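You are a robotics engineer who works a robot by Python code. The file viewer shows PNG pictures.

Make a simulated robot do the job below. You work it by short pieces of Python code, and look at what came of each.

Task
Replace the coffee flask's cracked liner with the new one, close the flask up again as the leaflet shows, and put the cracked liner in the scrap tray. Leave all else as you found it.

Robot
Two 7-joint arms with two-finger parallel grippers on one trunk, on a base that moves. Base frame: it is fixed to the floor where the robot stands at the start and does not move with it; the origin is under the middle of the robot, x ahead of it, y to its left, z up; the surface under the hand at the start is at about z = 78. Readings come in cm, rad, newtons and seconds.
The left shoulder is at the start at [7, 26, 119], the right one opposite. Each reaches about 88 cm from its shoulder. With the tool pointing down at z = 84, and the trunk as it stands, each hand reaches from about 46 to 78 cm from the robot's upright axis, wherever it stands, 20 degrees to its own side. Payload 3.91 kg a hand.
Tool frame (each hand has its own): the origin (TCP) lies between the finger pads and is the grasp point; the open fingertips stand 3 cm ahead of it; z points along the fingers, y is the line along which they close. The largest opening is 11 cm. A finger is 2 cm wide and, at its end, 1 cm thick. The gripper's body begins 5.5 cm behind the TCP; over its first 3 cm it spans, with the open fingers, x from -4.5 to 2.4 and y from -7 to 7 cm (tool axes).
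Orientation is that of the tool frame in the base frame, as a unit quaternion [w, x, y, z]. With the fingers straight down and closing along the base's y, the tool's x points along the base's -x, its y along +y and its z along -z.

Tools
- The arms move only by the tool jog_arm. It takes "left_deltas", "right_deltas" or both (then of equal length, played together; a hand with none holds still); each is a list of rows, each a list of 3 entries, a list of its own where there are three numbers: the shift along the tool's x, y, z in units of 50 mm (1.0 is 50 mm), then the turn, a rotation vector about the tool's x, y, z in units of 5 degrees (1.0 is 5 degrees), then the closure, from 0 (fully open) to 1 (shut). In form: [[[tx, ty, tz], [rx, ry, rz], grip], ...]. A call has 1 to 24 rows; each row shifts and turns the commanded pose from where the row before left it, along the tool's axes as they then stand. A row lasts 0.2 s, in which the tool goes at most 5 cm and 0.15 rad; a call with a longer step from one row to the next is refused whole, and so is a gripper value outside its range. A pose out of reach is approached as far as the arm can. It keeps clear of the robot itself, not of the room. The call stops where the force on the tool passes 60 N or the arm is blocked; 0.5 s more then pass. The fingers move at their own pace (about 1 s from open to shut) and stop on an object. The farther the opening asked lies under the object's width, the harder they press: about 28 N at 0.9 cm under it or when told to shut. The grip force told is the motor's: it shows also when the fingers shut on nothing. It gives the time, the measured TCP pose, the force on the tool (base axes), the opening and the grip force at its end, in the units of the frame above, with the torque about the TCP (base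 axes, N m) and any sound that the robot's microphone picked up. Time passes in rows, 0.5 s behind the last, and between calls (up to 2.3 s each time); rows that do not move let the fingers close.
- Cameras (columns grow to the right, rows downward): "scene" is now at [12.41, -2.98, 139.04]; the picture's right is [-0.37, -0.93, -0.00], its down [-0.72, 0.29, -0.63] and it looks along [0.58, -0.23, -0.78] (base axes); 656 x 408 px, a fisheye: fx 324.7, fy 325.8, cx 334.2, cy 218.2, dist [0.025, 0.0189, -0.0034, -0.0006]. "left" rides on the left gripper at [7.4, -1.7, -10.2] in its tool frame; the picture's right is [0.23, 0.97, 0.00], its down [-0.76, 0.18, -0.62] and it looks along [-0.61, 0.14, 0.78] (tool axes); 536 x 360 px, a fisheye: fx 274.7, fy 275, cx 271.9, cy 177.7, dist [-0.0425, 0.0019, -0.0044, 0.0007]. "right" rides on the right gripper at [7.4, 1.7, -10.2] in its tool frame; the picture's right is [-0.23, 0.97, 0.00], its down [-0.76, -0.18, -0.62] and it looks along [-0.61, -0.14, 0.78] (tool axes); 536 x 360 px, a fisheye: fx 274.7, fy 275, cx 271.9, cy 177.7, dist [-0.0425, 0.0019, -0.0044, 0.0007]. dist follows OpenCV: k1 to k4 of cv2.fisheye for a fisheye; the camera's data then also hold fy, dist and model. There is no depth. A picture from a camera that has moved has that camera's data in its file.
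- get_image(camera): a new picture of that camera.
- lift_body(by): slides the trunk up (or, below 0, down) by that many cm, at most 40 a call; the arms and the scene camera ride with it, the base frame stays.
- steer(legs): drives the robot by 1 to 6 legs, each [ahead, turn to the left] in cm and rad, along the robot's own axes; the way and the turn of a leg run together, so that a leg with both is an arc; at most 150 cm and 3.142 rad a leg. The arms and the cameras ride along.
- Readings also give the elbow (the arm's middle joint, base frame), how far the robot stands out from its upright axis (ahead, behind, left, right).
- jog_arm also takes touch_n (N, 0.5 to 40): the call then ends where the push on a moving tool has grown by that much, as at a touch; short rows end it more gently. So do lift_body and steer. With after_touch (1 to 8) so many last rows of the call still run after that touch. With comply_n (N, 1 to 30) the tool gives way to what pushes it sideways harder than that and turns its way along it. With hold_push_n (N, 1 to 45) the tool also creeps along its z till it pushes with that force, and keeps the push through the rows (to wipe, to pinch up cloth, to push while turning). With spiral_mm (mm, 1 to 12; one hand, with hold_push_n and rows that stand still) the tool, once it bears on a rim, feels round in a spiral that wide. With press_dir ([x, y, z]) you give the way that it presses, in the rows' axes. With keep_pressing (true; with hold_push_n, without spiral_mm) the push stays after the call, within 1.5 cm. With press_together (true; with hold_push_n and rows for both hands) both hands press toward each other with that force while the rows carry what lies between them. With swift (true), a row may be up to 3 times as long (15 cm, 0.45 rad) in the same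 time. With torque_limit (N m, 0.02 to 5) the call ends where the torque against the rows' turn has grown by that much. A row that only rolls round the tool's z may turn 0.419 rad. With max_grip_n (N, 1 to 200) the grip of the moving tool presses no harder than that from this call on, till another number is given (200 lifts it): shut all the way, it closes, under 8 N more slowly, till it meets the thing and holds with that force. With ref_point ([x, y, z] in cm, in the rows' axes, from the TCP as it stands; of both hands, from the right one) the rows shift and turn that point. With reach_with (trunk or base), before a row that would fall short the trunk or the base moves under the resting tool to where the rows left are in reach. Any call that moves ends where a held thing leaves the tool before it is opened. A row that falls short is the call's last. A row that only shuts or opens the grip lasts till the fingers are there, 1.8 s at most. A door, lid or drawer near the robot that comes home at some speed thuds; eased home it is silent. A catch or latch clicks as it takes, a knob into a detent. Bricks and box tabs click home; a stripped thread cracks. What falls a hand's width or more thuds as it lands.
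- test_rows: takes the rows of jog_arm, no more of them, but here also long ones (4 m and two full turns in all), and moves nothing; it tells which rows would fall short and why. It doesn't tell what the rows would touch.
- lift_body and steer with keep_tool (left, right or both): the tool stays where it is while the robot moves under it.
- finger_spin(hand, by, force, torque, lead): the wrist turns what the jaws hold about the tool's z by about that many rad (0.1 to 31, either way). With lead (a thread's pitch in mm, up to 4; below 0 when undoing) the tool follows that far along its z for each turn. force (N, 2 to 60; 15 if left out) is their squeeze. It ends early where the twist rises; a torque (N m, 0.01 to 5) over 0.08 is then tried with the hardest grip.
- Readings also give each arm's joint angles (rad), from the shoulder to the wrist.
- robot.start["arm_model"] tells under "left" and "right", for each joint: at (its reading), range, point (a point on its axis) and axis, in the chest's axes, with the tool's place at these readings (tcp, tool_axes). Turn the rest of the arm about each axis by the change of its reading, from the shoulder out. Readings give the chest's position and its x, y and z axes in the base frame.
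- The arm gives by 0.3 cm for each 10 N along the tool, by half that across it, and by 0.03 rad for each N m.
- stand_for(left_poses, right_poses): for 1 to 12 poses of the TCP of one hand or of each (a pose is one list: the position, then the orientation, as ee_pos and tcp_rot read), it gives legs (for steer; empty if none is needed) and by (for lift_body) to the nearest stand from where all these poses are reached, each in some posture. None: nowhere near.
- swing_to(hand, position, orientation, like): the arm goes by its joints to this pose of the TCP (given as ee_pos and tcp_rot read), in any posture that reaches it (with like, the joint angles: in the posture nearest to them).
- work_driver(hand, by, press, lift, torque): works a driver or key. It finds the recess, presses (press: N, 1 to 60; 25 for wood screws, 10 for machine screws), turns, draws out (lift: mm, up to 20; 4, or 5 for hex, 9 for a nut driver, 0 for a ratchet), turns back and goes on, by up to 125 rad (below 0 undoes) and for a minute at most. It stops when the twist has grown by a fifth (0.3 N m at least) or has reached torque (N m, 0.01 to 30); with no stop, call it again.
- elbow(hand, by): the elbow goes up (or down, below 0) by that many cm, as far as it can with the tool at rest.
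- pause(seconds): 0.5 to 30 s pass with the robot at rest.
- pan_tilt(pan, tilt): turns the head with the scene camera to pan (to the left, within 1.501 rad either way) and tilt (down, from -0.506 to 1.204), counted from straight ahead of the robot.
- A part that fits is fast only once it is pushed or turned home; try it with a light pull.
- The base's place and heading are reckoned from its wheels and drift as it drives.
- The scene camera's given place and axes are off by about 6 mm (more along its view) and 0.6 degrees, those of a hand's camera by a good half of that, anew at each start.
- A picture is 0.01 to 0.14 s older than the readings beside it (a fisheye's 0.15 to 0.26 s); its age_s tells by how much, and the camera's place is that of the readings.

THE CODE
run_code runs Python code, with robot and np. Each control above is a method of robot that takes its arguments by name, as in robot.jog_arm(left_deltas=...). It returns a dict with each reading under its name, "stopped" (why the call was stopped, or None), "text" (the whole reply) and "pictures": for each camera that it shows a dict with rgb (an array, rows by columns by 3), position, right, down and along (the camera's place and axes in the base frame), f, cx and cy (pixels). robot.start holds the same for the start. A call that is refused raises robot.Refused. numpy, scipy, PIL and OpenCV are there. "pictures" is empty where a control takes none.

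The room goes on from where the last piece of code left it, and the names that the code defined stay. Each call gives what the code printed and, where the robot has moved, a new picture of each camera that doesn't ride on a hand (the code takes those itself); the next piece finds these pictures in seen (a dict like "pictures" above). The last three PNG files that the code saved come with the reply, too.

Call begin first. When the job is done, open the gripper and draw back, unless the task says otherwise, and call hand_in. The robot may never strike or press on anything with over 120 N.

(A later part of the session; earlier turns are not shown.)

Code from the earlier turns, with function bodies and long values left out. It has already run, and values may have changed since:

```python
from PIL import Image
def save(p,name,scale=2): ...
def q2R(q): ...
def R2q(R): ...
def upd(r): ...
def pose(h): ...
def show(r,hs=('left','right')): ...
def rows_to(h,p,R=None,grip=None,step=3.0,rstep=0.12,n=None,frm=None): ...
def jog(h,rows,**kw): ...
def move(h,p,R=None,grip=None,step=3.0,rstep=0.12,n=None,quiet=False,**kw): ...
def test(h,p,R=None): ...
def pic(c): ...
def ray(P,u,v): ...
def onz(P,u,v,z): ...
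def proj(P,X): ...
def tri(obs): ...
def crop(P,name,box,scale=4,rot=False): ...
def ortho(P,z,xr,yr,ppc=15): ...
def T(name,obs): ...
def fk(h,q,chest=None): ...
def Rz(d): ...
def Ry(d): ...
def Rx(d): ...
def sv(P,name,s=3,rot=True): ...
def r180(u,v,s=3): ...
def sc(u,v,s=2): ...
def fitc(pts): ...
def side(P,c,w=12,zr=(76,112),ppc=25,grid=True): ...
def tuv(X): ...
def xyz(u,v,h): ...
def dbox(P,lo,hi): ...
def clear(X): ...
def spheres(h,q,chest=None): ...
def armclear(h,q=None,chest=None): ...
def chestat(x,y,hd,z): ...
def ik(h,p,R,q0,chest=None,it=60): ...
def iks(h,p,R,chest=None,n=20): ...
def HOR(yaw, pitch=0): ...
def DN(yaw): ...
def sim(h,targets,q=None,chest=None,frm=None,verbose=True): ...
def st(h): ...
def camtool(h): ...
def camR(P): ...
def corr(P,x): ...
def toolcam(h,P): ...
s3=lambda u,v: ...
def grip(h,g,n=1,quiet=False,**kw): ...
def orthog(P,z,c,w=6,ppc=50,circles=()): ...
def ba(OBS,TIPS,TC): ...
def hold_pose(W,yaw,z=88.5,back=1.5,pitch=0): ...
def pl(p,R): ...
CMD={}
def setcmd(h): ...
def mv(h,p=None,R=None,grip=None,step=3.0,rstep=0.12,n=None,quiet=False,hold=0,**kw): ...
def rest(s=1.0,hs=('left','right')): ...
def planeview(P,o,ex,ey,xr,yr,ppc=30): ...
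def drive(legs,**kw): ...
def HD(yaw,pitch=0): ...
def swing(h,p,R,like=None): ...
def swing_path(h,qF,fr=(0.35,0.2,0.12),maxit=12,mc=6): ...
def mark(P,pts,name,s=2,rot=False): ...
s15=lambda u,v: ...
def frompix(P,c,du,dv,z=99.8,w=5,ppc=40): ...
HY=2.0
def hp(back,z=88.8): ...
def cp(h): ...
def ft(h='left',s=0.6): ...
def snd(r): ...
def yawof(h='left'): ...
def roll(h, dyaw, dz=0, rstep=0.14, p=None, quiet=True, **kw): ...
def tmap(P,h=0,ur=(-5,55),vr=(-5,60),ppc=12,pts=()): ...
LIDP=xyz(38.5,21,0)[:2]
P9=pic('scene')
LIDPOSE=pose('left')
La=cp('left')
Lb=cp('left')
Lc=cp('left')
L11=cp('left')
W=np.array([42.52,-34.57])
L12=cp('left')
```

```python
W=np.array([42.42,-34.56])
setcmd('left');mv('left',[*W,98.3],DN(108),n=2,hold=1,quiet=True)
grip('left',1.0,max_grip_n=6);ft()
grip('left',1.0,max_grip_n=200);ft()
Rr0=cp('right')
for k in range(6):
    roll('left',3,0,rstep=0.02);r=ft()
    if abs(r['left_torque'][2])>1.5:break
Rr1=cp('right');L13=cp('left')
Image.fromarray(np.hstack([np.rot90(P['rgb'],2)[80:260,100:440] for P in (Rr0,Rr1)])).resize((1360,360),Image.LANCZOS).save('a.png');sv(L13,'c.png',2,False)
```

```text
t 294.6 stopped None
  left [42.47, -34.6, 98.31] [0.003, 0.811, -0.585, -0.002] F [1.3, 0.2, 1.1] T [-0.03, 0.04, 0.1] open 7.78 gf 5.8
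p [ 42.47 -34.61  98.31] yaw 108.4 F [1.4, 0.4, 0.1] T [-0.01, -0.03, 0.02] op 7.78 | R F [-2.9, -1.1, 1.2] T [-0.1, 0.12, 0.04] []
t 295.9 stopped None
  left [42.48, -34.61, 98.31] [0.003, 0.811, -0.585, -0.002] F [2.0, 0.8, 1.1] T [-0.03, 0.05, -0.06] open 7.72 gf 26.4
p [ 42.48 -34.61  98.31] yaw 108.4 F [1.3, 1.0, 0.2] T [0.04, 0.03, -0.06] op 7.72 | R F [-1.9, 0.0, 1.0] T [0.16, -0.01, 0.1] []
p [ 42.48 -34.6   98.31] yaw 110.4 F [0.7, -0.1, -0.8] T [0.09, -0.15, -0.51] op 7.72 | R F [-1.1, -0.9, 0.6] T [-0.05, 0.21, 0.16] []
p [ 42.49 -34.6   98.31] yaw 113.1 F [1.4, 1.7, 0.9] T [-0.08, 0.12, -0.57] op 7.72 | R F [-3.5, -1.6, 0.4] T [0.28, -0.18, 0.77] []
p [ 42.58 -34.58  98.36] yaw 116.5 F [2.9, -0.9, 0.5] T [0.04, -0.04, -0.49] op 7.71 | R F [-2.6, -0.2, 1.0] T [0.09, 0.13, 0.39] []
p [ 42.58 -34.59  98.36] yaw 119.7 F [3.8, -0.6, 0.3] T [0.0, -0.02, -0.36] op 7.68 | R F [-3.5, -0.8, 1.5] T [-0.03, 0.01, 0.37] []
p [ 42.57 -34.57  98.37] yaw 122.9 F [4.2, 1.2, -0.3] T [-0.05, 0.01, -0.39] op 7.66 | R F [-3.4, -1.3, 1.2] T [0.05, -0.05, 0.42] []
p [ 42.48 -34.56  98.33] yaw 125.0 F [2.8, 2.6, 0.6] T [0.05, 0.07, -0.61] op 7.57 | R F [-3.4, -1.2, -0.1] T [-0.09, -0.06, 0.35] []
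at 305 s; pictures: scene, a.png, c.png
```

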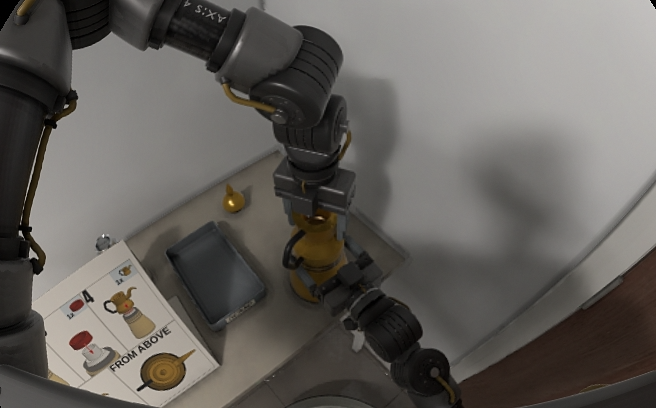

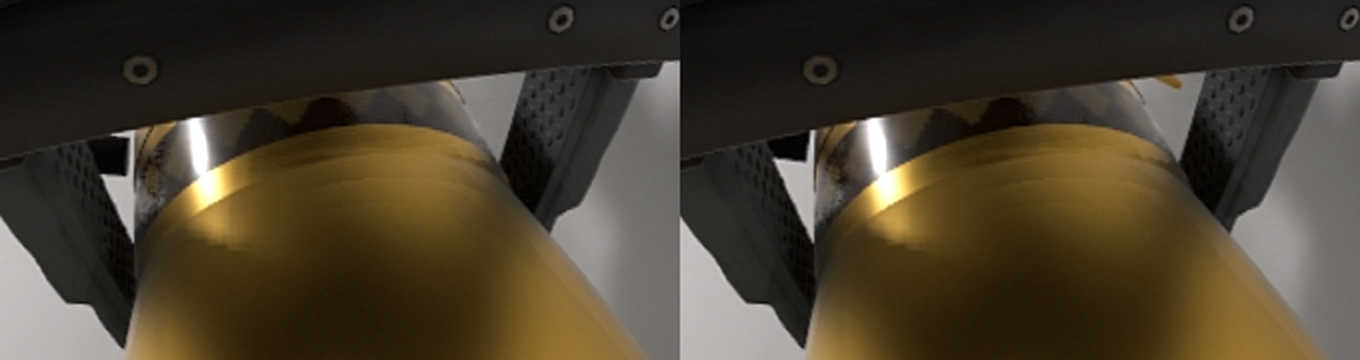

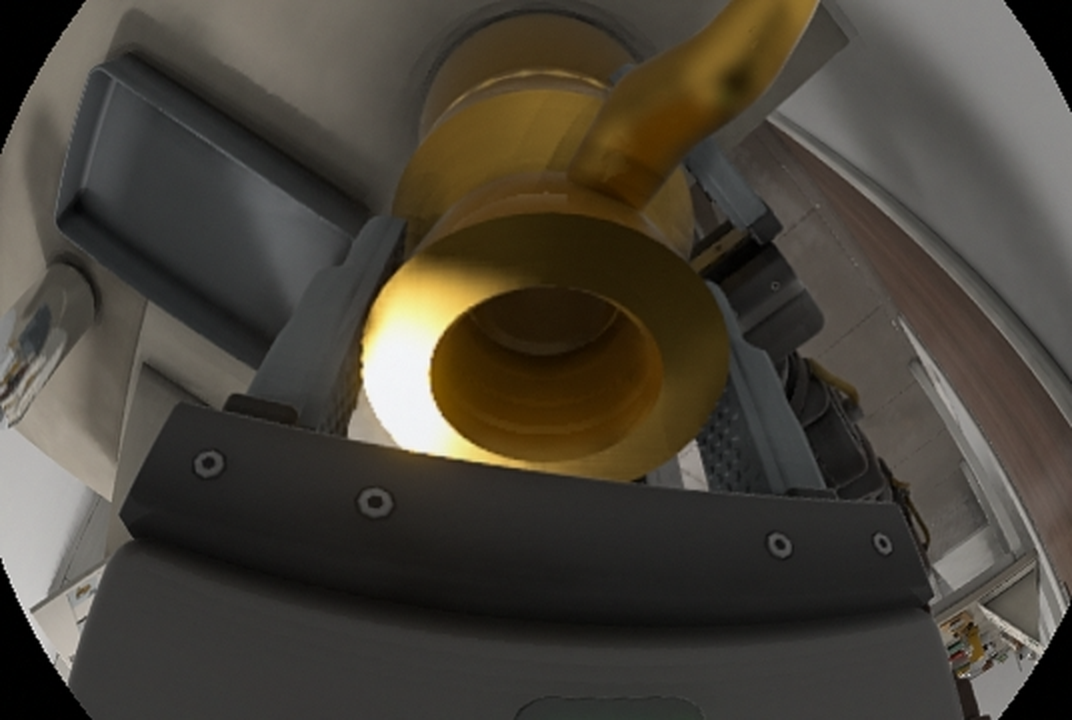

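```python
ims=[orthog(L12,99.75,W,10,22,(3.95,)),orthog(L13,99.75,W,10,22,(3.95,))]
for k in range(2):
    for j in range(3):
        roll('left',4,0.005,rstep=0.02);r=ft()
    ims.append(orthog(cp('left'),99.75,W,10,22,(3.95,)))
Image.fromarray(np.hstack(ims)).save('a.png')
Rr2=cp('right')
Image.fromarray(np.hstack([np.rot90(P['rgb'],2)[80:260,100:440] for P in (Rr0,Rr2)])).resize((1360,360),Image.LANCZOS).save('b.png')
```

```text
p [ 42.48 -34.57  98.34] yaw 129.6 F [3.1, 2.5, 0.4] T [-0.1, -0.02, -0.51] op 7.57 | R F [-3.1, -2.1, -0.2] T [0.12, 0.05, 0.76] []
p [ 42.49 -34.57  98.34] yaw 133.4 F [1.6, 0.4, 0.2] T [0.1, 0.01, -0.32] op 7.57 | R F [-2.4, 0.3, 1.0] T [-0.25, -0.08, 0.04] []
p [ 42.5  -34.57  98.35] yaw 137.8 F [3.1, 3.3, 0.4] T [-0.03, 0.06, -0.27] op 7.57 | R F [-2.6, -1.2, 1.2] T [0.09, -0.09, 0.36] []
p [ 42.49 -34.58  98.35] yaw 142.2 F [3.2, 1.4, 2.0] T [-0.14, 0.16, -0.22] op 7.57 | R F [-3.6, -1.6, 1.2] T [0.2, -0.16, 0.57] []
p [ 42.49 -34.58  98.36] yaw 146.2 F [4.5, 2.0, 0.2] T [0.04, 0.05, -0.1] op 7.57 | R F [-3.4, -1.6, 1.2] T [-0.04, 0.02, 0.09] []
p [ 42.5  -34.59  98.36] yaw 150.0 F [2.5, 2.2, 3.5] T [-0.08, -0.01, -0.1] op 7.57 | R F [-2.4, -2.2, 0.9] T [0.12, 0.05, 0.27] []
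at 315 s; pictures: scene, a.png, b.png
```

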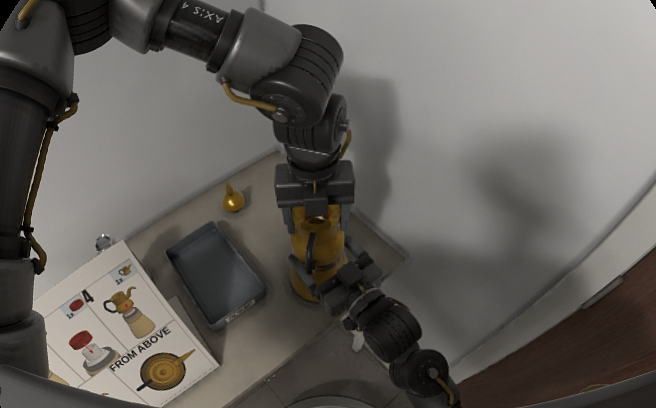

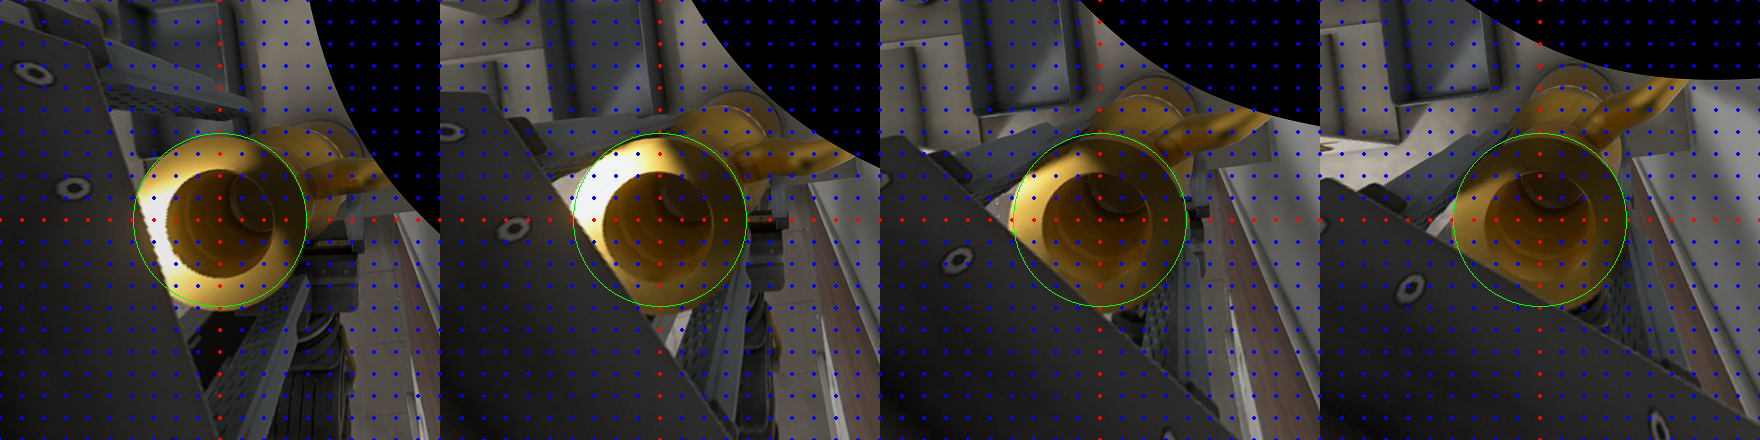

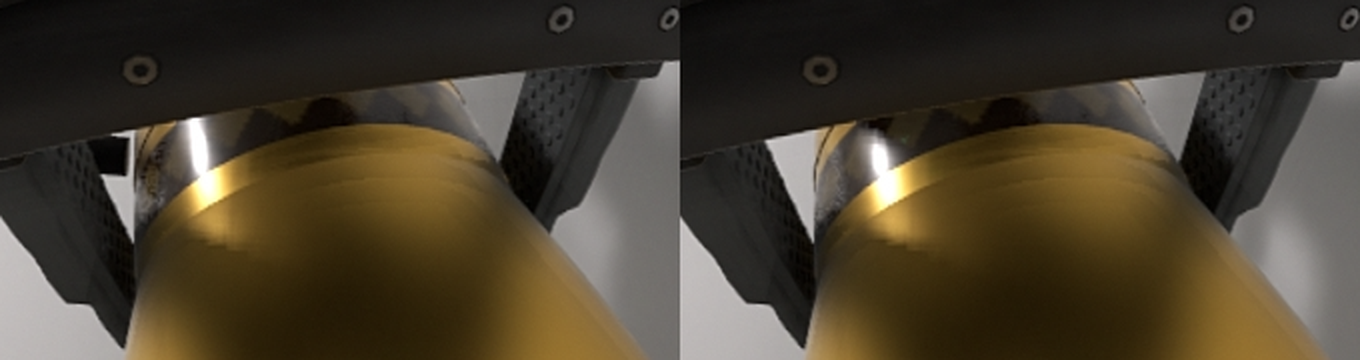

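```python
W=np.array([42.52,-34.53])
UP={'handle':139.0}
setcmd('left')
def turn(d,pitch=0.35,lim=0.35,rstep=0.06,dz=0,xy=None):
    y0=yawof();p0=CMD['left'][0]
    p=np.r_[p0[:2] if xy is None else xy,p0[2]+pitch*d/360+dz]
    r=roll('left',d,p=p,rstep=rstep,torque_limit=lim)
    dd=(yawof()-y0-d+180)%360-180+d
    UP['handle']+=dd;print('handle %.0f'%UP['handle'],end=' ');r2=ft();return r
for d in (15,15,15,15,40,48):
    r=turn(d,xy=W)
    if r['stopped']:break
P9=pic('scene');crop(P9,'b.png',(260,160,400,330),6)
```

```text
handle 154 p [ 42.5  -34.57  98.38] yaw 165.3 F [3.3, -0.8, 2.4] T [-0.02, 0.04, -0.07] op 7.57 | R F [-2.6, -0.5, 1.1] T [0.1, -0.04, 0.25] []
  !! stopped in row 5 (left hand): the torque grew by the amount asked; the commanded pose is now the measured one []
handle 168 p [ 42.52 -34.55  98.31] yaw 178.6 F [0.0, 0.7, 0.2] T [0.13, 0.05, -0.07] op 7.57 | R F [-0.5, 0.4, 0.6] T [-0.23, 0.01, -0.27] []
at 319 s; pictures: scene, b.png
```

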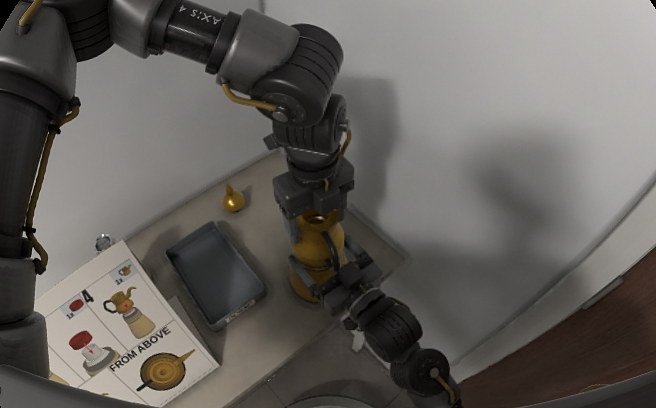

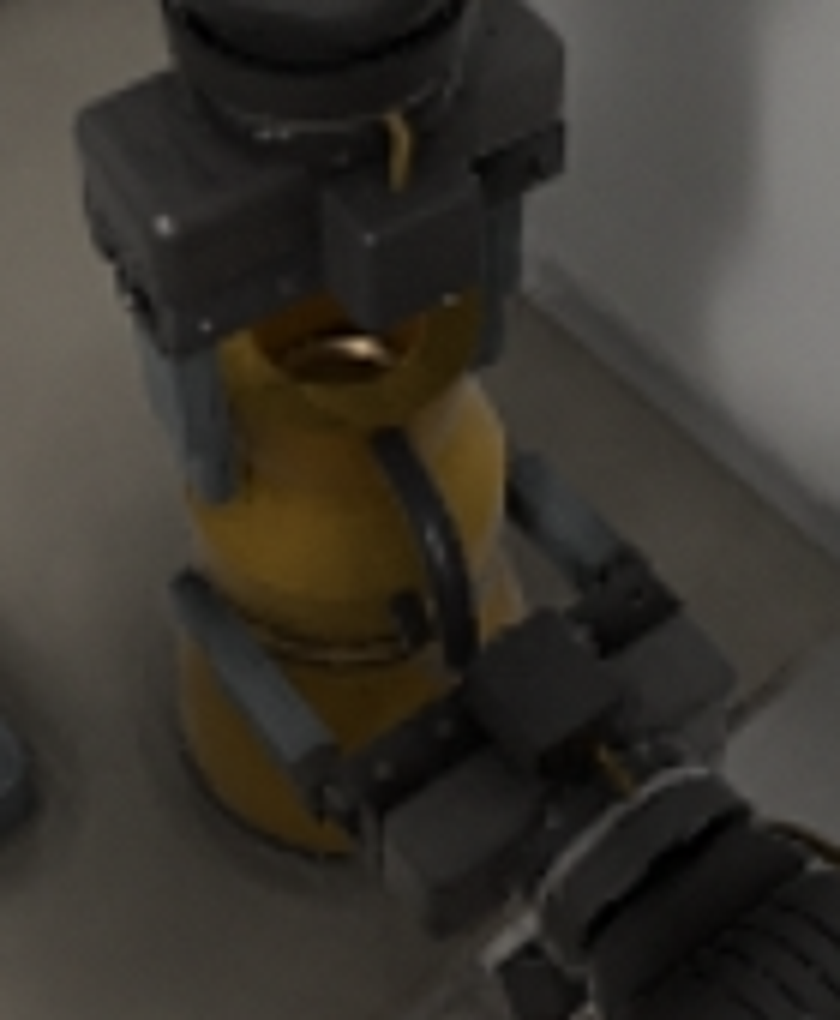

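```python
roll('left',-6,rstep=0.05);UP['handle']-=6
setcmd('right');print(CMD['right'][0])
grip('right',0.0)
W=np.array([42.48,-34.54])
setcmd('right')
mv('right',hp(2.15,88.65),HD(HY),step=0.25,touch_n=4,hold=2)
grip('right',1.0,max_grip_n=6);grip('right',1.0,max_grip_n=200);ft()
for d in (12,12,12,12,36,36):
    r=turn(d,xy=W,rstep=0.04)
    if r['stopped']:break
P9=pic('scene');crop(P9,'b.png',(260,160,400,330),6)
```

```text
[ 41.   -34.58  88.95]
t 320.4 stopped None
  right [41.0, -34.6, 88.93] [0.706, -0.016, 0.708, 0.017] F [-0.8, -0.2, 0.3] T [0.0, 0.01, -0.01] open 10.99 gf 0.1
t 321.8 stopped None
  right [40.24, -34.52, 88.75] [0.707, -0.009, 0.707, 0.009] F [-0.3, -0.2, -1.0] T [-0.01, -0.03, 0.01] open 10.99 gf 0.0
t 323.6 stopped None
  right [40.26, -34.51, 88.78] [0.706, -0.01, 0.708, 0.01] F [0.7, 0.0, 0.6] T [0.01, 0.0, 0.04] open 9.42 gf 7.5
t 324.3 stopped None
  right [40.26, -34.52, 88.78] [0.706, -0.01, 0.708, 0.01] F [-0.2, 1.2, 0.8] T [0.04, -0.03, 0.03] open 9.4 gf 27.0
p [ 42.52 -34.55  98.3 ] yaw 172.3 F [0.4, 0.5, 0.0] T [0.05, 0.04, 0.03] op 7.57 | R F [-0.7, -0.4, 0.7] T [-0.1, 0.03, 0.12] []
handle 174 p [ 42.51 -34.55  98.32] yaw 184.9 F [0.1, -0.7, 1.0] T [0.08, 0.02, 0.01] op 7.57 | R F [-1.7, -0.3, 2.3] T [-0.04, -0.03, -0.16] []
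handle 186 p [ 42.51 -34.54  98.33] yaw 196.6 F [1.1, -0.3, 1.0] T [0.06, -0.01, 0.03] op 7.57 | R F [-0.5, 0.0, 2.1] T [-0.01, -0.01, -0.16] []
handle 198 p [ 42.5  -34.53  98.34] yaw 208.6 F [0.9, 0.9, 0.5] T [-0.19, 0.02, -0.07] op 7.57 | R F [-1.8, -0.2, 2.0] T [0.43, -0.05, 0.52] []
handle 210 p [ 42.5  -34.53  98.36] yaw 220.5 F [1.2, 1.3, 0.8] T [-0.09, -0.01, -0.06] op 7.57 | R F [-2.5, 0.7, 2.2] T [0.39, -0.1, 0.25] []
handle 246 p [ 42.46 -34.45  98.4 ] yaw 256.6 F [1.5, 0.3, 1.8] T [0.02, 0.03, 0.0] op 7.57 | R F [-3.3, -0.6, 2.7] T [-0.05, -0.04, -0.13] []
handle 282 p [ 42.42 -34.44  98.44] yaw 292.6 F [2.2, 1.1, 4.0] T [-0.01, 0.03, -0.04] op 7.57 | R F [-2.9, 0.4, 2.9] T [0.27, -0.05, 0.2] []
at 341 s; pictures: scene, b.png
```

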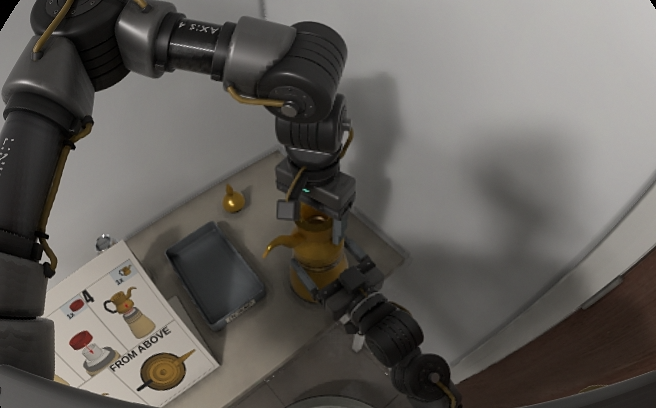

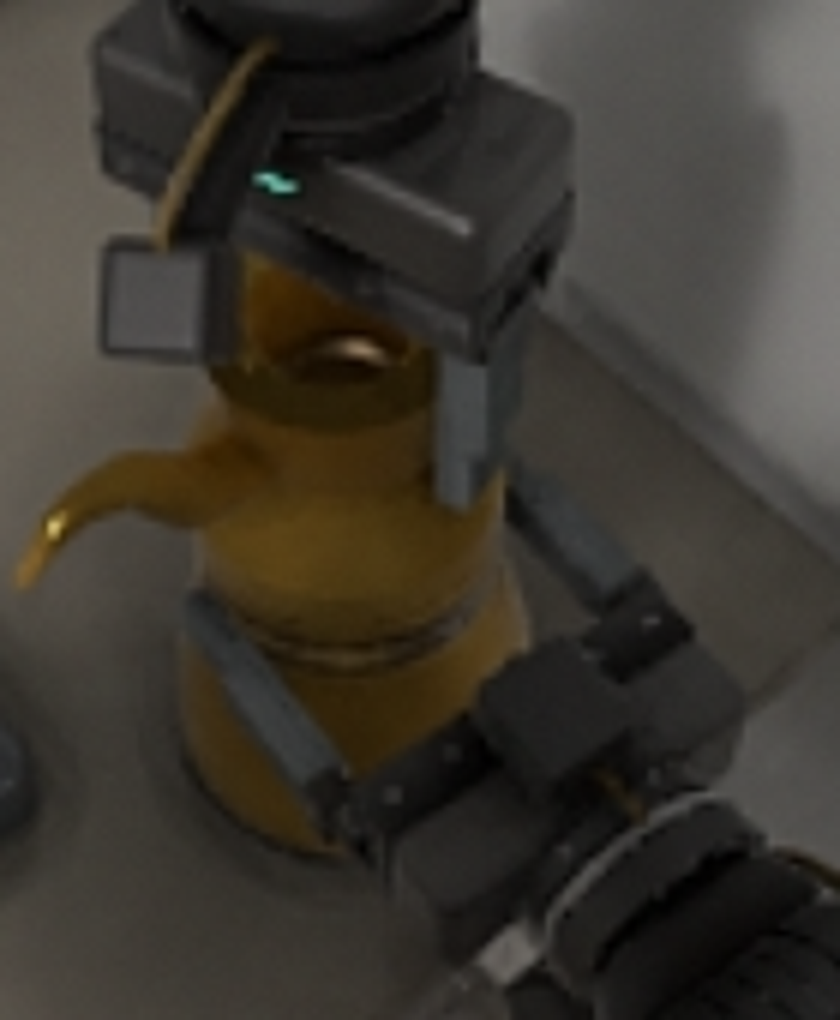

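```python
def regrip(dyaw,z,xy):
    grip('left',0.05,quiet=True);setcmd('left')
    y=yawof()
    mv('left',[*xy,106.5],DN(y),step=1.5,quiet=True)
    roll('left',dyaw)
    mv('left',[*xy,z+1.5],step=1.5,quiet=True,touch_n=5,hold=1);setcmd('left')
    r=mv('left',[*xy,z],DN(y+dyaw),step=0.5,quiet=True,touch_n=5,hold=1)
    if r['stopped']: print(r['stopped']);return False
    grip('left',1.0,quiet=True);ft();return True
W=np.array([42.52,-34.5])
regrip(-180,98.5,W)
roll('left',0,0.2);ft()
for k in range(6):
    r=turn(30,pitch=0.45,xy=W,rstep=0.07)
    if r['stopped']:break
Rr2=cp('right');sv(Rr2,'a.png',2)
P9=pic('scene');crop(P9,'b.png',(260,160,400,330),6)
```

```text
p [ 42.42 -34.57  98.66] yaw 112.4 F [1.8, -0.4, 0.0] T [-0.19, 0.04, -0.06] op 7.59 | R F [-3.5, -0.6, 4.0] T [0.39, -0.07, 0.58] []
p [ 42.42 -34.57  98.66] yaw 112.4 F [0.6, -0.7, -6.0] T [0.05, 0.03, 0.02] op 7.59 | R F [-1.5, 1.6, 4.1] T [-0.03, -0.08, -0.03] []
handle 312 p [ 42.54 -34.54  98.65] yaw 142.2 F [1.3, 0.0, -3.2] T [0.09, -0.01, 0.03] op 7.59 | R F [-2.6, 1.0, 4.4] T [-0.12, -0.08, -0.17] []
handle 342 p [ 42.57 -34.53  98.69] yaw 172.2 F [-1.0, 2.7, -1.9] T [0.0, 0.02, -0.03] op 7.59 | R F [-0.8, 0.9, 4.3] T [0.13, -0.07, 0.05] []
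handle 372 p [ 42.47 -34.51  98.73] yaw 202.7 F [0.9, 4.8, -2.7] T [-0.04, -0.02, -0.07] op 7.59 | R F [-2.0, -1.6, 4.9] T [0.12, -0.09, 0.05] []
handle 402 p [ 42.47 -34.48  98.76] yaw 232.3 F [0.1, 4.6, 0.6] T [0.2, 0.29, -0.03] op 7.59 | R F [-1.1, -0.9, 3.6] T [-0.04, -0.07, -0.01] []
handle 432 p [ 42.59 -34.43  98.67] yaw 262.5 F [-2.3, 2.6, 0.2] T [0.01, 0.04, -0.04] op 7.59 | R F [0.1, -0.6, 3.3] T [0.09, -0.09, 0.01] []
handle 462 p [ 42.56 -34.43  98.7 ] yaw 292.3 F [-2.4, 2.1, -0.2] T [-0.03, 0.04, -0.05] op 7.59 | R F [0.6, -0.4, 2.9] T [0.06, -0.1, 0.02] []
at 372 s; pictures: scene, a.png, b.png
```

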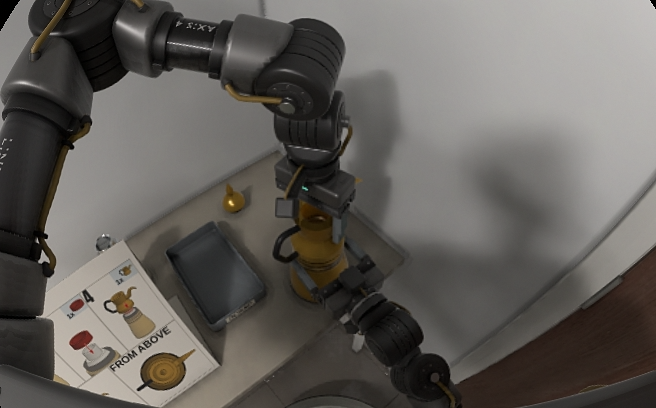

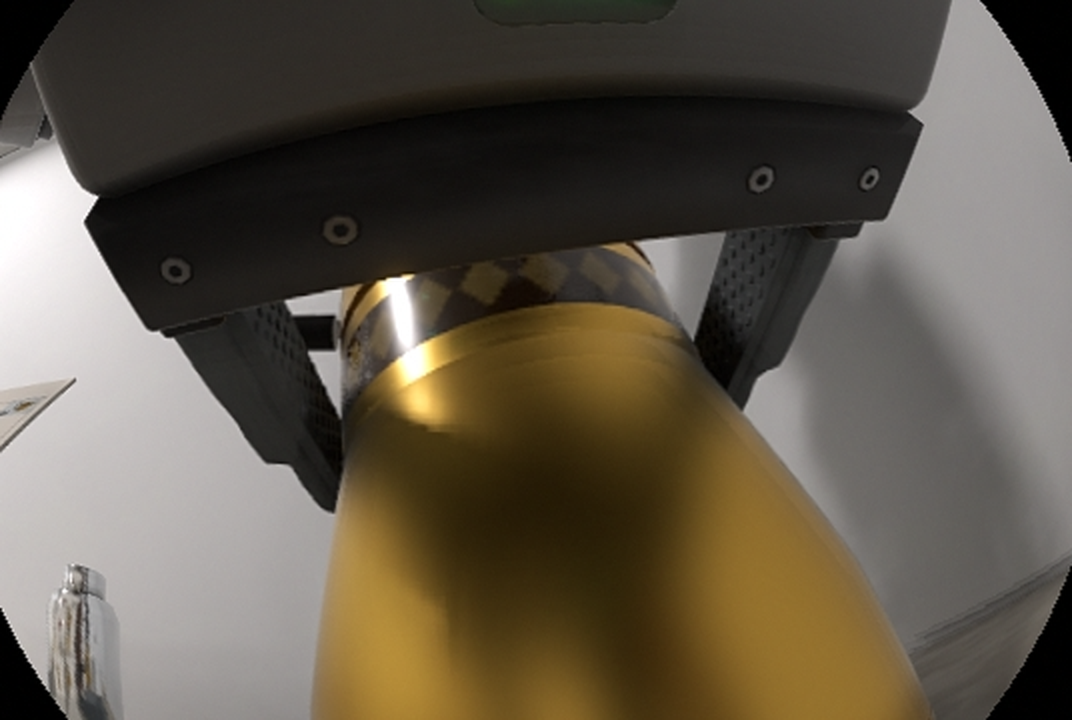

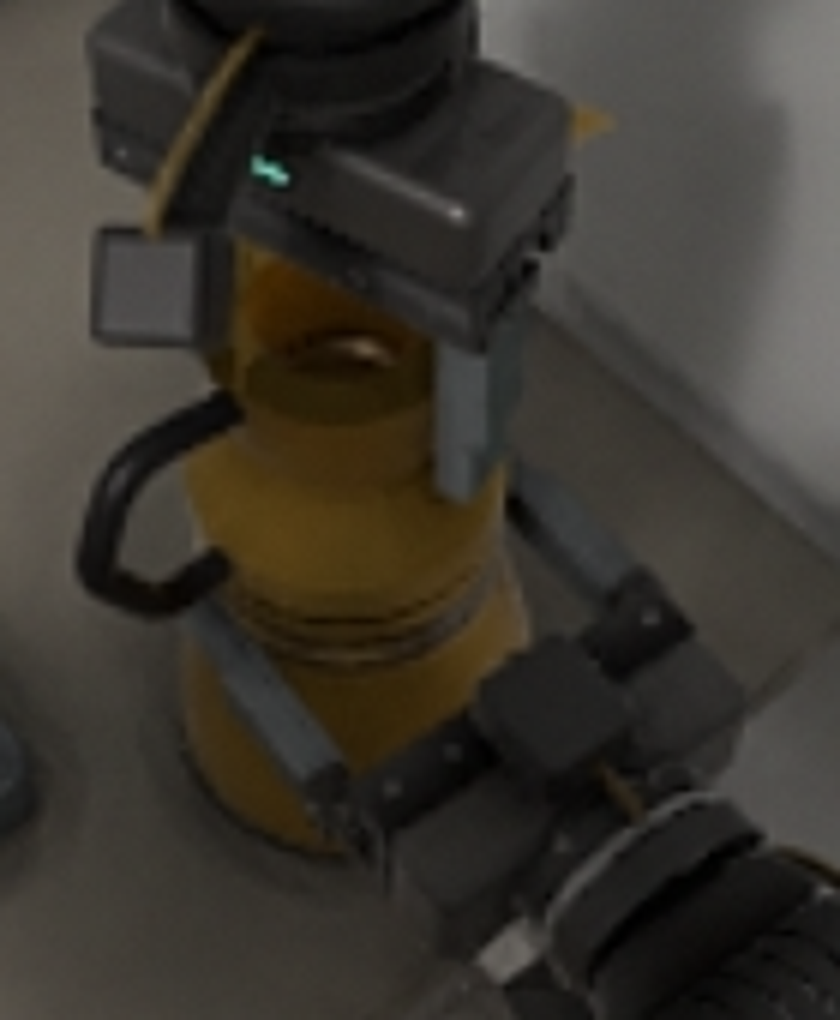

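```python
def pulltest(dz=0.35):
    p0=CMD['left'][0].copy()
    mv('left',p0+[0,0,dz],n=2,quiet=True);r=ft()
    free=r['left_contact_force'][2]>-6
    if not free: mv('left',p0,n=2,quiet=True)
    return free
setcmd('left')
free=pulltest(0.4);print('free',free)
if not free:
    regrip(-180,98.7,W)
    setcmd('left')
    for k in range(4):
        r=turn(45,pitch=0.5,xy=W,rstep=0.07)
        if r['stopped']:break
        free=pulltest(0.4)
        if free:break
print(free,UP)
P9=pic('scene');crop(P9,'b.png',(260,160,400,330),6)
```

```text
p [ 42.52 -34.48  98.82] yaw 292.2 F [-1.6, 1.7, -8.1] T [0.04, 0.14, -0.01] op 7.59 | R F [-0.3, -0.2, 4.4] T [0.06, -0.06, 0.03] []
free False
p [ 42.52 -34.51  98.83] yaw 112.4 F [-3.1, -1.5, -0.6] T [0.03, -0.03, 0.0] op 7.61 | R F [-0.1, 0.6, 4.5] T [0.07, -0.14, 0.02] []
handle 507 p [ 42.41 -34.47  99.  ] yaw 157.5 F [-2.9, -3.5, -2.1] T [0.03, 0.01, -0.05] op 7.61 | R F [0.2, 2.0, 4.2] T [-0.12, -0.05, 0.11] []
p [ 42.53 -34.38  98.83] yaw 157.4 F [-0.8, -2.8, -9.2] T [-0.09, 0.05, -0.07] op 7.61 | R F [0.9, 2.3, 4.9] T [-0.11, -0.14, 0.14] []
handle 552 p [ 42.47 -34.47  98.97] yaw 202.3 F [-3.0, -3.6, -3.5] T [0.05, 0.03, -0.04] op 7.61 | R F [0.8, 1.7, 4.5] T [-0.15, -0.1, 0.08] []
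p [ 42.57 -34.41  98.86] yaw 202.3 F [-1.4, -4.0, -12.2] T [-0.1, 0.01, -0.02] op 7.61 | R F [1.2, 3.2, 6.4] T [-0.19, -0.06, 0.13] []
handle 597 p [ 42.44 -34.39  99.02] yaw 247.4 F [-0.3, -2.8, -5.6] T [0.14, 0.14, -0.07] op 7.61 | R F [0.4, 1.7, 5.3] T [-0.03, -0.11, 0.15] []
p [ 42.66 -34.34  98.97] yaw 247.4 F [0.8, -2.8, -14.9] T [-0.04, 0.06, -0.06] op 7.61 | R F [0.8, 2.8, 6.0] T [-0.22, -0.09, 0.12] []
handle 642 p [ 42.54 -34.54  99.02] yaw 292.3 F [0.2, -2.3, -6.2] T [0.1, 0.03, -0.04] op 7.61 | R F [0.6, 1.5, 4.6] T [-0.1, -0.13, 0.12] []
p [ 42.54 -34.46  99.14] yaw 292.3 F [-1.7, -2.3, -14.5] T [-0.09, 0.08, -0.02] op 7.61 | R F [1.4, 3.1, 7.1] T [-0.22, -0.16, 0.09] []
False {'handle': np.float64(641.6420991961432)}
at 408 s; pictures: scene, b.png
```

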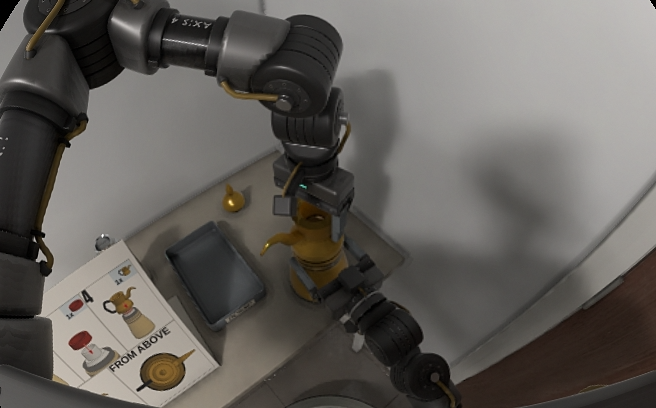

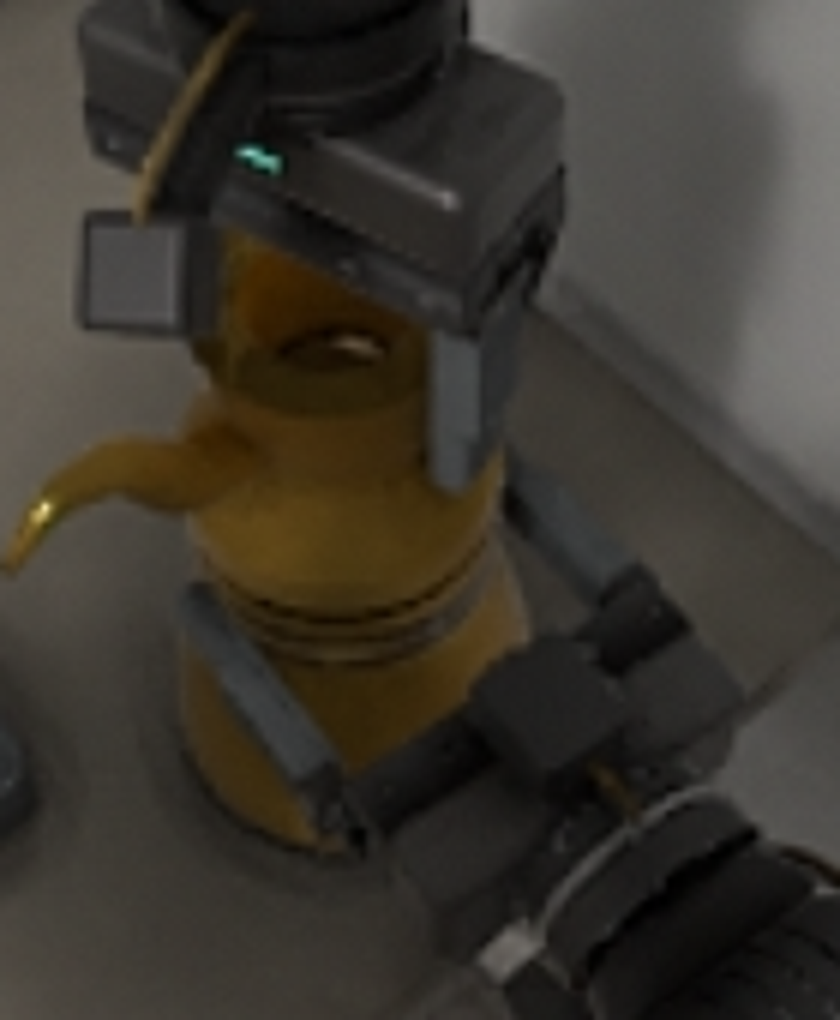

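```python
W=np.array([42.5,-34.5])
regrip(-180,98.85,W)
setcmd('left')
for d in (60,60,40,20,10):
    r=turn(d,pitch=0.4,xy=W,rstep=0.07)
    if r['stopped']:break
    free=pulltest(0.35)
    if free:break
print(free,UP);st('left')
P9=pic('scene');crop(P9,'b.png',(260,160,400,330),6)
```

```text
p [ 42.49 -34.58  99.01] yaw 112.0 F [-1.7, 0.0, 0.2] T [0.02, -0.02, 0.03] op 7.62 | R F [0.8, 0.6, 4.1] T [0.04, -0.07, 0.03] []
handle 702 p [ 42.47 -34.5   99.04] yaw 172.0 F [-1.3, -1.6, 4.1] T [-0.09, 0.02, -0.05] op 7.62 | R F [0.2, 0.9, 4.5] T [0.24, -0.09, 0.27] []
p [ 42.51 -34.49  99.05] yaw 172.0 F [-2.4, -2.3, -4.1] T [-0.04, 0.05, 0.0] op 7.62 | R F [0.7, 1.2, 4.1] T [0.05, -0.01, 0.03] []
True {'handle': np.float64(701.6420991961432)}
  q [2.098, 0.016, -2.056, 1.876, -0.965, 0.37, 0.744] elbow [50.84, -14.24, 136.57] {'rwall': 10.0, 'bwall': 20.7, 'table': 17.9, 'leaf': 18.5} []
at 428 s; pictures: scene, b.png
```

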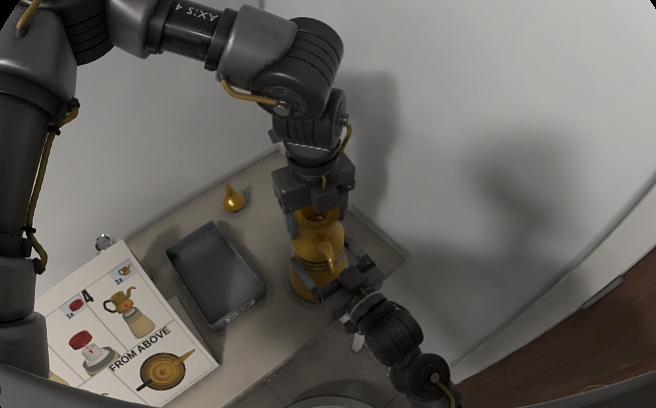

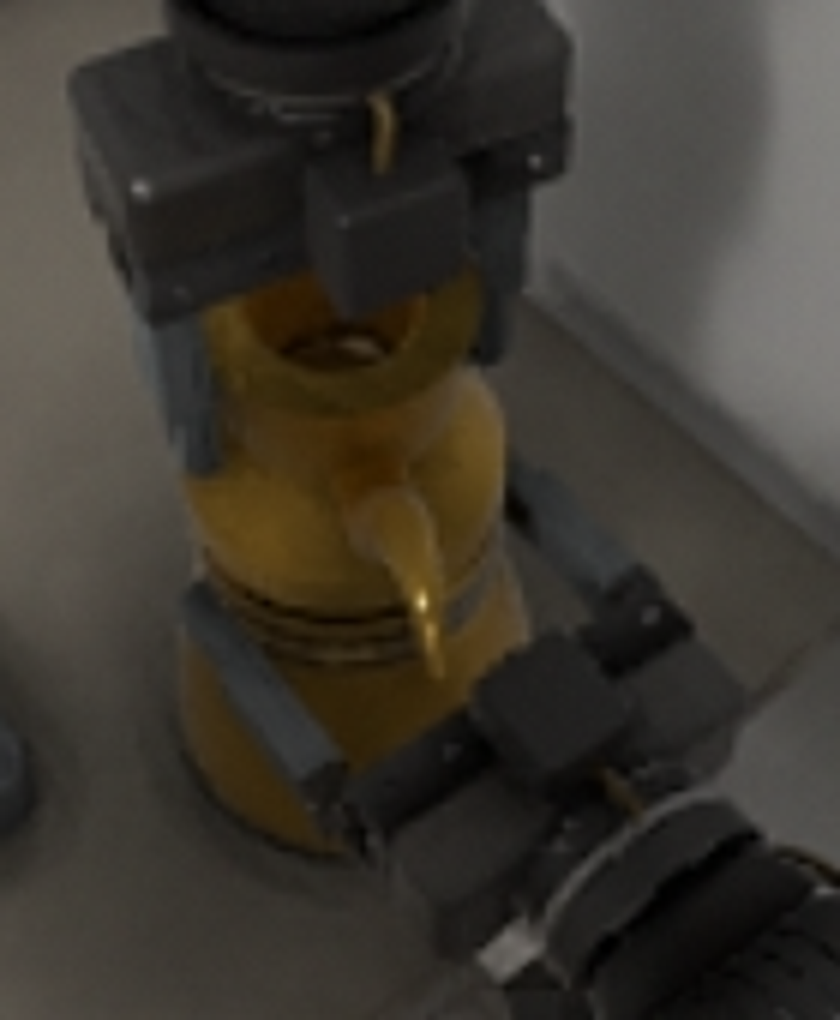

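```python
roll('left',0,0.15);r=ft()
for d in (30,30,30,20,10,10):
    if r['left_contact_force'][2]>-4.5 and pose('left')[0][2]>99.25: break
    r=roll('left',d,0.4*d/360,rstep=0.07);UP['handle']+=d;print(round(UP['handle']),end=' ')
    if r['stopped']:break
    r=ft()
print(UP,CMD['left'][0]);st('left')
P9=pic('scene');crop(P9,'b.png',(260,160,400,330),6)
```

```text
p [ 42.56 -34.56  99.07] yaw 172.0 F [-1.9, -3.0, -9.4] T [-0.15, 0.09, 0.01] op 7.62 | R F [1.1, 2.3, 5.7] T [-0.01, -0.1, 0.06] []
732 p [ 42.6  -34.59  99.11] yaw 201.9 F [-2.4, -0.4, -9.9] T [-0.04, 0.01, -0.01] op 7.62 | R F [0.1, 0.5, 5.7] T [0.0, -0.1, 0.05] []
762 p [ 42.62 -34.37  99.08] yaw 231.7 F [-2.0, 0.3, -9.1] T [0.14, 0.09, -0.03] op 7.62 | R F [-0.9, 0.4, 4.2] T [0.0, -0.14, 0.14] []
792 p [ 42.64 -34.39  99.12] yaw 261.8 F [-1.9, -0.8, -10.1] T [0.0, -0.07, -0.03] op 7.62 | R F [1.0, 0.4, 5.1] T [0.02, -0.09, 0.04] []
812 p [ 42.52 -34.51  99.22] yaw 281.6 F [-2.1, -0.8, -6.8] T [0.05, -0.08, -0.02] op 7.62 | R F [-0.2, 0.9, 4.7] T [0.0, -0.14, 0.1] []
822 p [ 42.5  -34.49  99.23] yaw 291.8 F [-1.6, -1.8, -4.8] T [-0.02, -0.01, -0.07] op 7.62 | R F [1.1, 1.5, 4.9] T [-0.05, -0.12, 0.08] []
832 p [ 42.49 -34.48  99.24] yaw 301.6 F [-2.1, -1.8, -7.6] T [0.02, 0.08, -0.07] op 7.62 | R F [0.6, 2.1, 5.6] T [-0.05, -0.16, 0.08] []
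{'handle': np.float64(831.6420991961432)} [ 42.5  -34.5   99.72]
  q [1.96, 0.07, -1.847, 1.854, -1.222, 0.304, 2.948] elbow [53.5, -13.8, 132.01] {'rwall': 11.0, 'bwall': 17.8, 'table': 18.2, 'leaf': 16.1} []
at 441 s; pictures: scene, b.png
```

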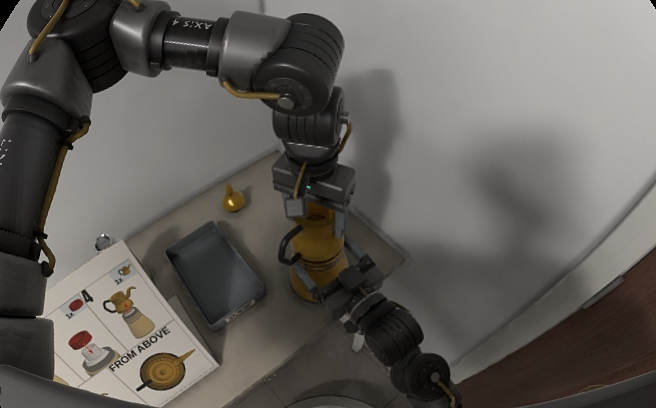

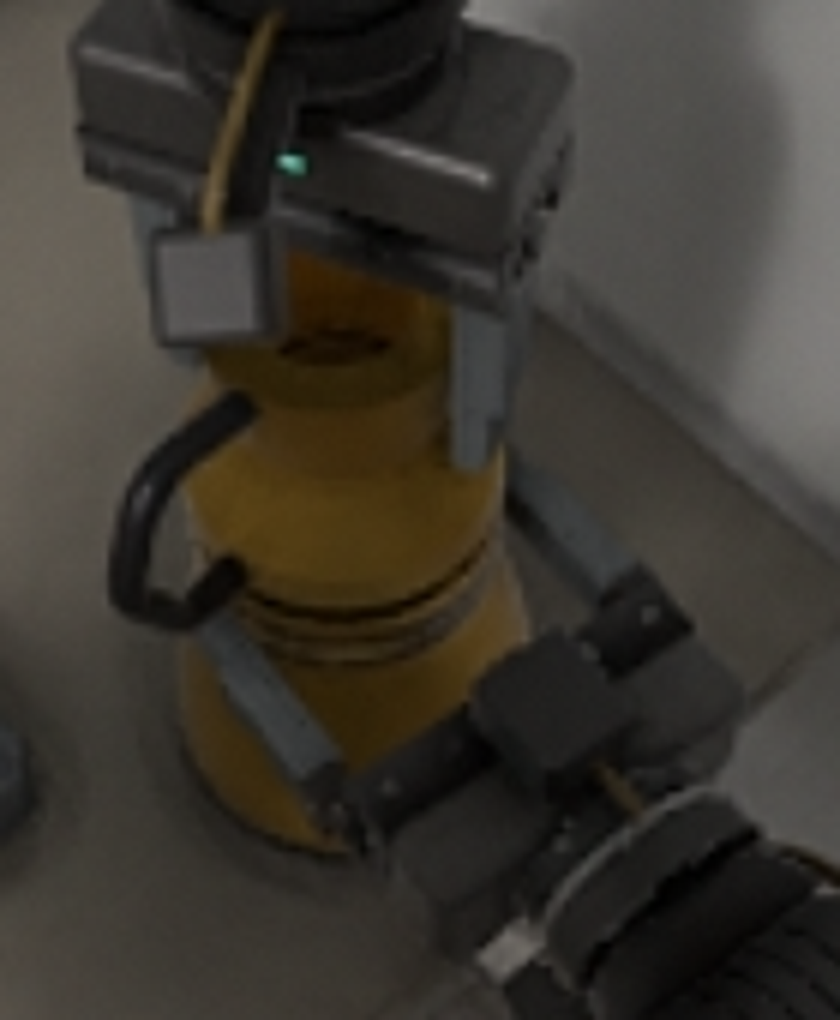

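```python
mv('left',[*W,99.35],n=2,quiet=True)
regrip(-180,99.1,W)
setcmd('left');z0=pose('left')[0][2]
roll('left',0,0.4);r=ft()
for d in (10,15,20,20,25,30,30,25):
    if pose('left')[0][2]>CMD['left'][0][2]-0.12 and r['left_contact_force'][2]>-4.5: print('free?');break
    r=roll('left',d,0.45*d/360,rstep=0.07);UP['handle']+=d;print(round(UP['handle']),end=' ')
    if r['stopped']:break
    r=ft()
print(UP,CMD['left'][0]);st('left')
P9=pic('scene');crop(P9,'b.png',(260,160,400,330),6)
```

```text
p [ 42.43 -34.5   98.86] yaw 121.4 F [-3.2, -2.3, 0.6] T [-0.04, 0.0, 0.07] op 7.62 | R F [0.9, 1.2, 4.7] T [-0.02, -0.12, -0.01] []
p [ 42.53 -34.53  98.98] yaw 121.4 F [-1.4, -3.1, -9.4] T [-0.08, 0.13, 0.03] op 7.62 | R F [0.8, 1.8, 5.0] T [-0.17, -0.1, 0.04] []
842 p [ 42.55 -34.52  99.  ] yaw 131.7 F [-1.8, -3.5, -9.3] T [-0.01, 0.01, -0.08] op 7.62 | R F [0.7, 1.5, 5.2] T [-0.16, -0.09, 0.11] []
857 p [ 42.52 -34.51  99.01] yaw 146.6 F [-1.5, -2.6, -9.5] T [-0.05, 0.01, -0.05] op 7.62 | R F [0.7, 2.3, 5.8] T [-0.16, -0.12, 0.12] []
877 p [ 42.53 -34.54  99.03] yaw 166.6 F [-2.4, -2.7, -8.9] T [-0.01, -0.01, -0.1] op 7.62 | R F [0.6, 2.1, 5.1] T [-0.11, -0.09, 0.09] []
897 p [ 42.61 -34.52  99.13] yaw 186.4 F [-1.4, -2.7, -7.4] T [0.03, 0.01, -0.07] op 7.62 | R F [1.0, 1.8, 6.1] T [-0.18, -0.12, 0.16] []
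922 p [ 42.6  -34.53  99.16] yaw 211.3 F [-1.8, -3.3, -8.3] T [0.05, -0.01, -0.08] op 7.62 | R F [2.1, 1.7, 6.8] T [-0.15, -0.12, 0.12] []
952 p [ 42.78 -34.52  99.14] yaw 241.5 F [-3.2, -2.3, -8.6] T [0.07, 0.1, -0.1] op 7.62 | R F [1.7, 3.0, 6.6] T [-0.12, -0.08, 0.12] []
982 p [ 42.56 -34.48  99.17] yaw 271.8 F [-2.4, -2.3, -5.9] T [0.07, 0.06, -0.04] op 7.62 | R F [0.8, 1.9, 5.0] T [-0.05, -0.13, 0.11] []
1007 p [ 42.57 -34.48  99.2 ] yaw 296.5 F [-2.1, -2.4, -7.9] T [-0.01, -0.04, -0.06] op 7.62 | R F [1.6, 2.8, 5.0] T [-0.01, -0.12, 0.14] []
{'handle': np.float64(1006.6420991961432)} [ 42.43 -34.5   99.48]
  q [2.009, 0.052, -1.922, 1.859, -1.134, 0.33, 2.875] elbow [52.46, -14.09, 133.95] {'rwall': 10.9, 'bwall': 18.7, 'table': 18.2, 'leaf': 17.0} []
at 473 s; pictures: scene, b.png
```

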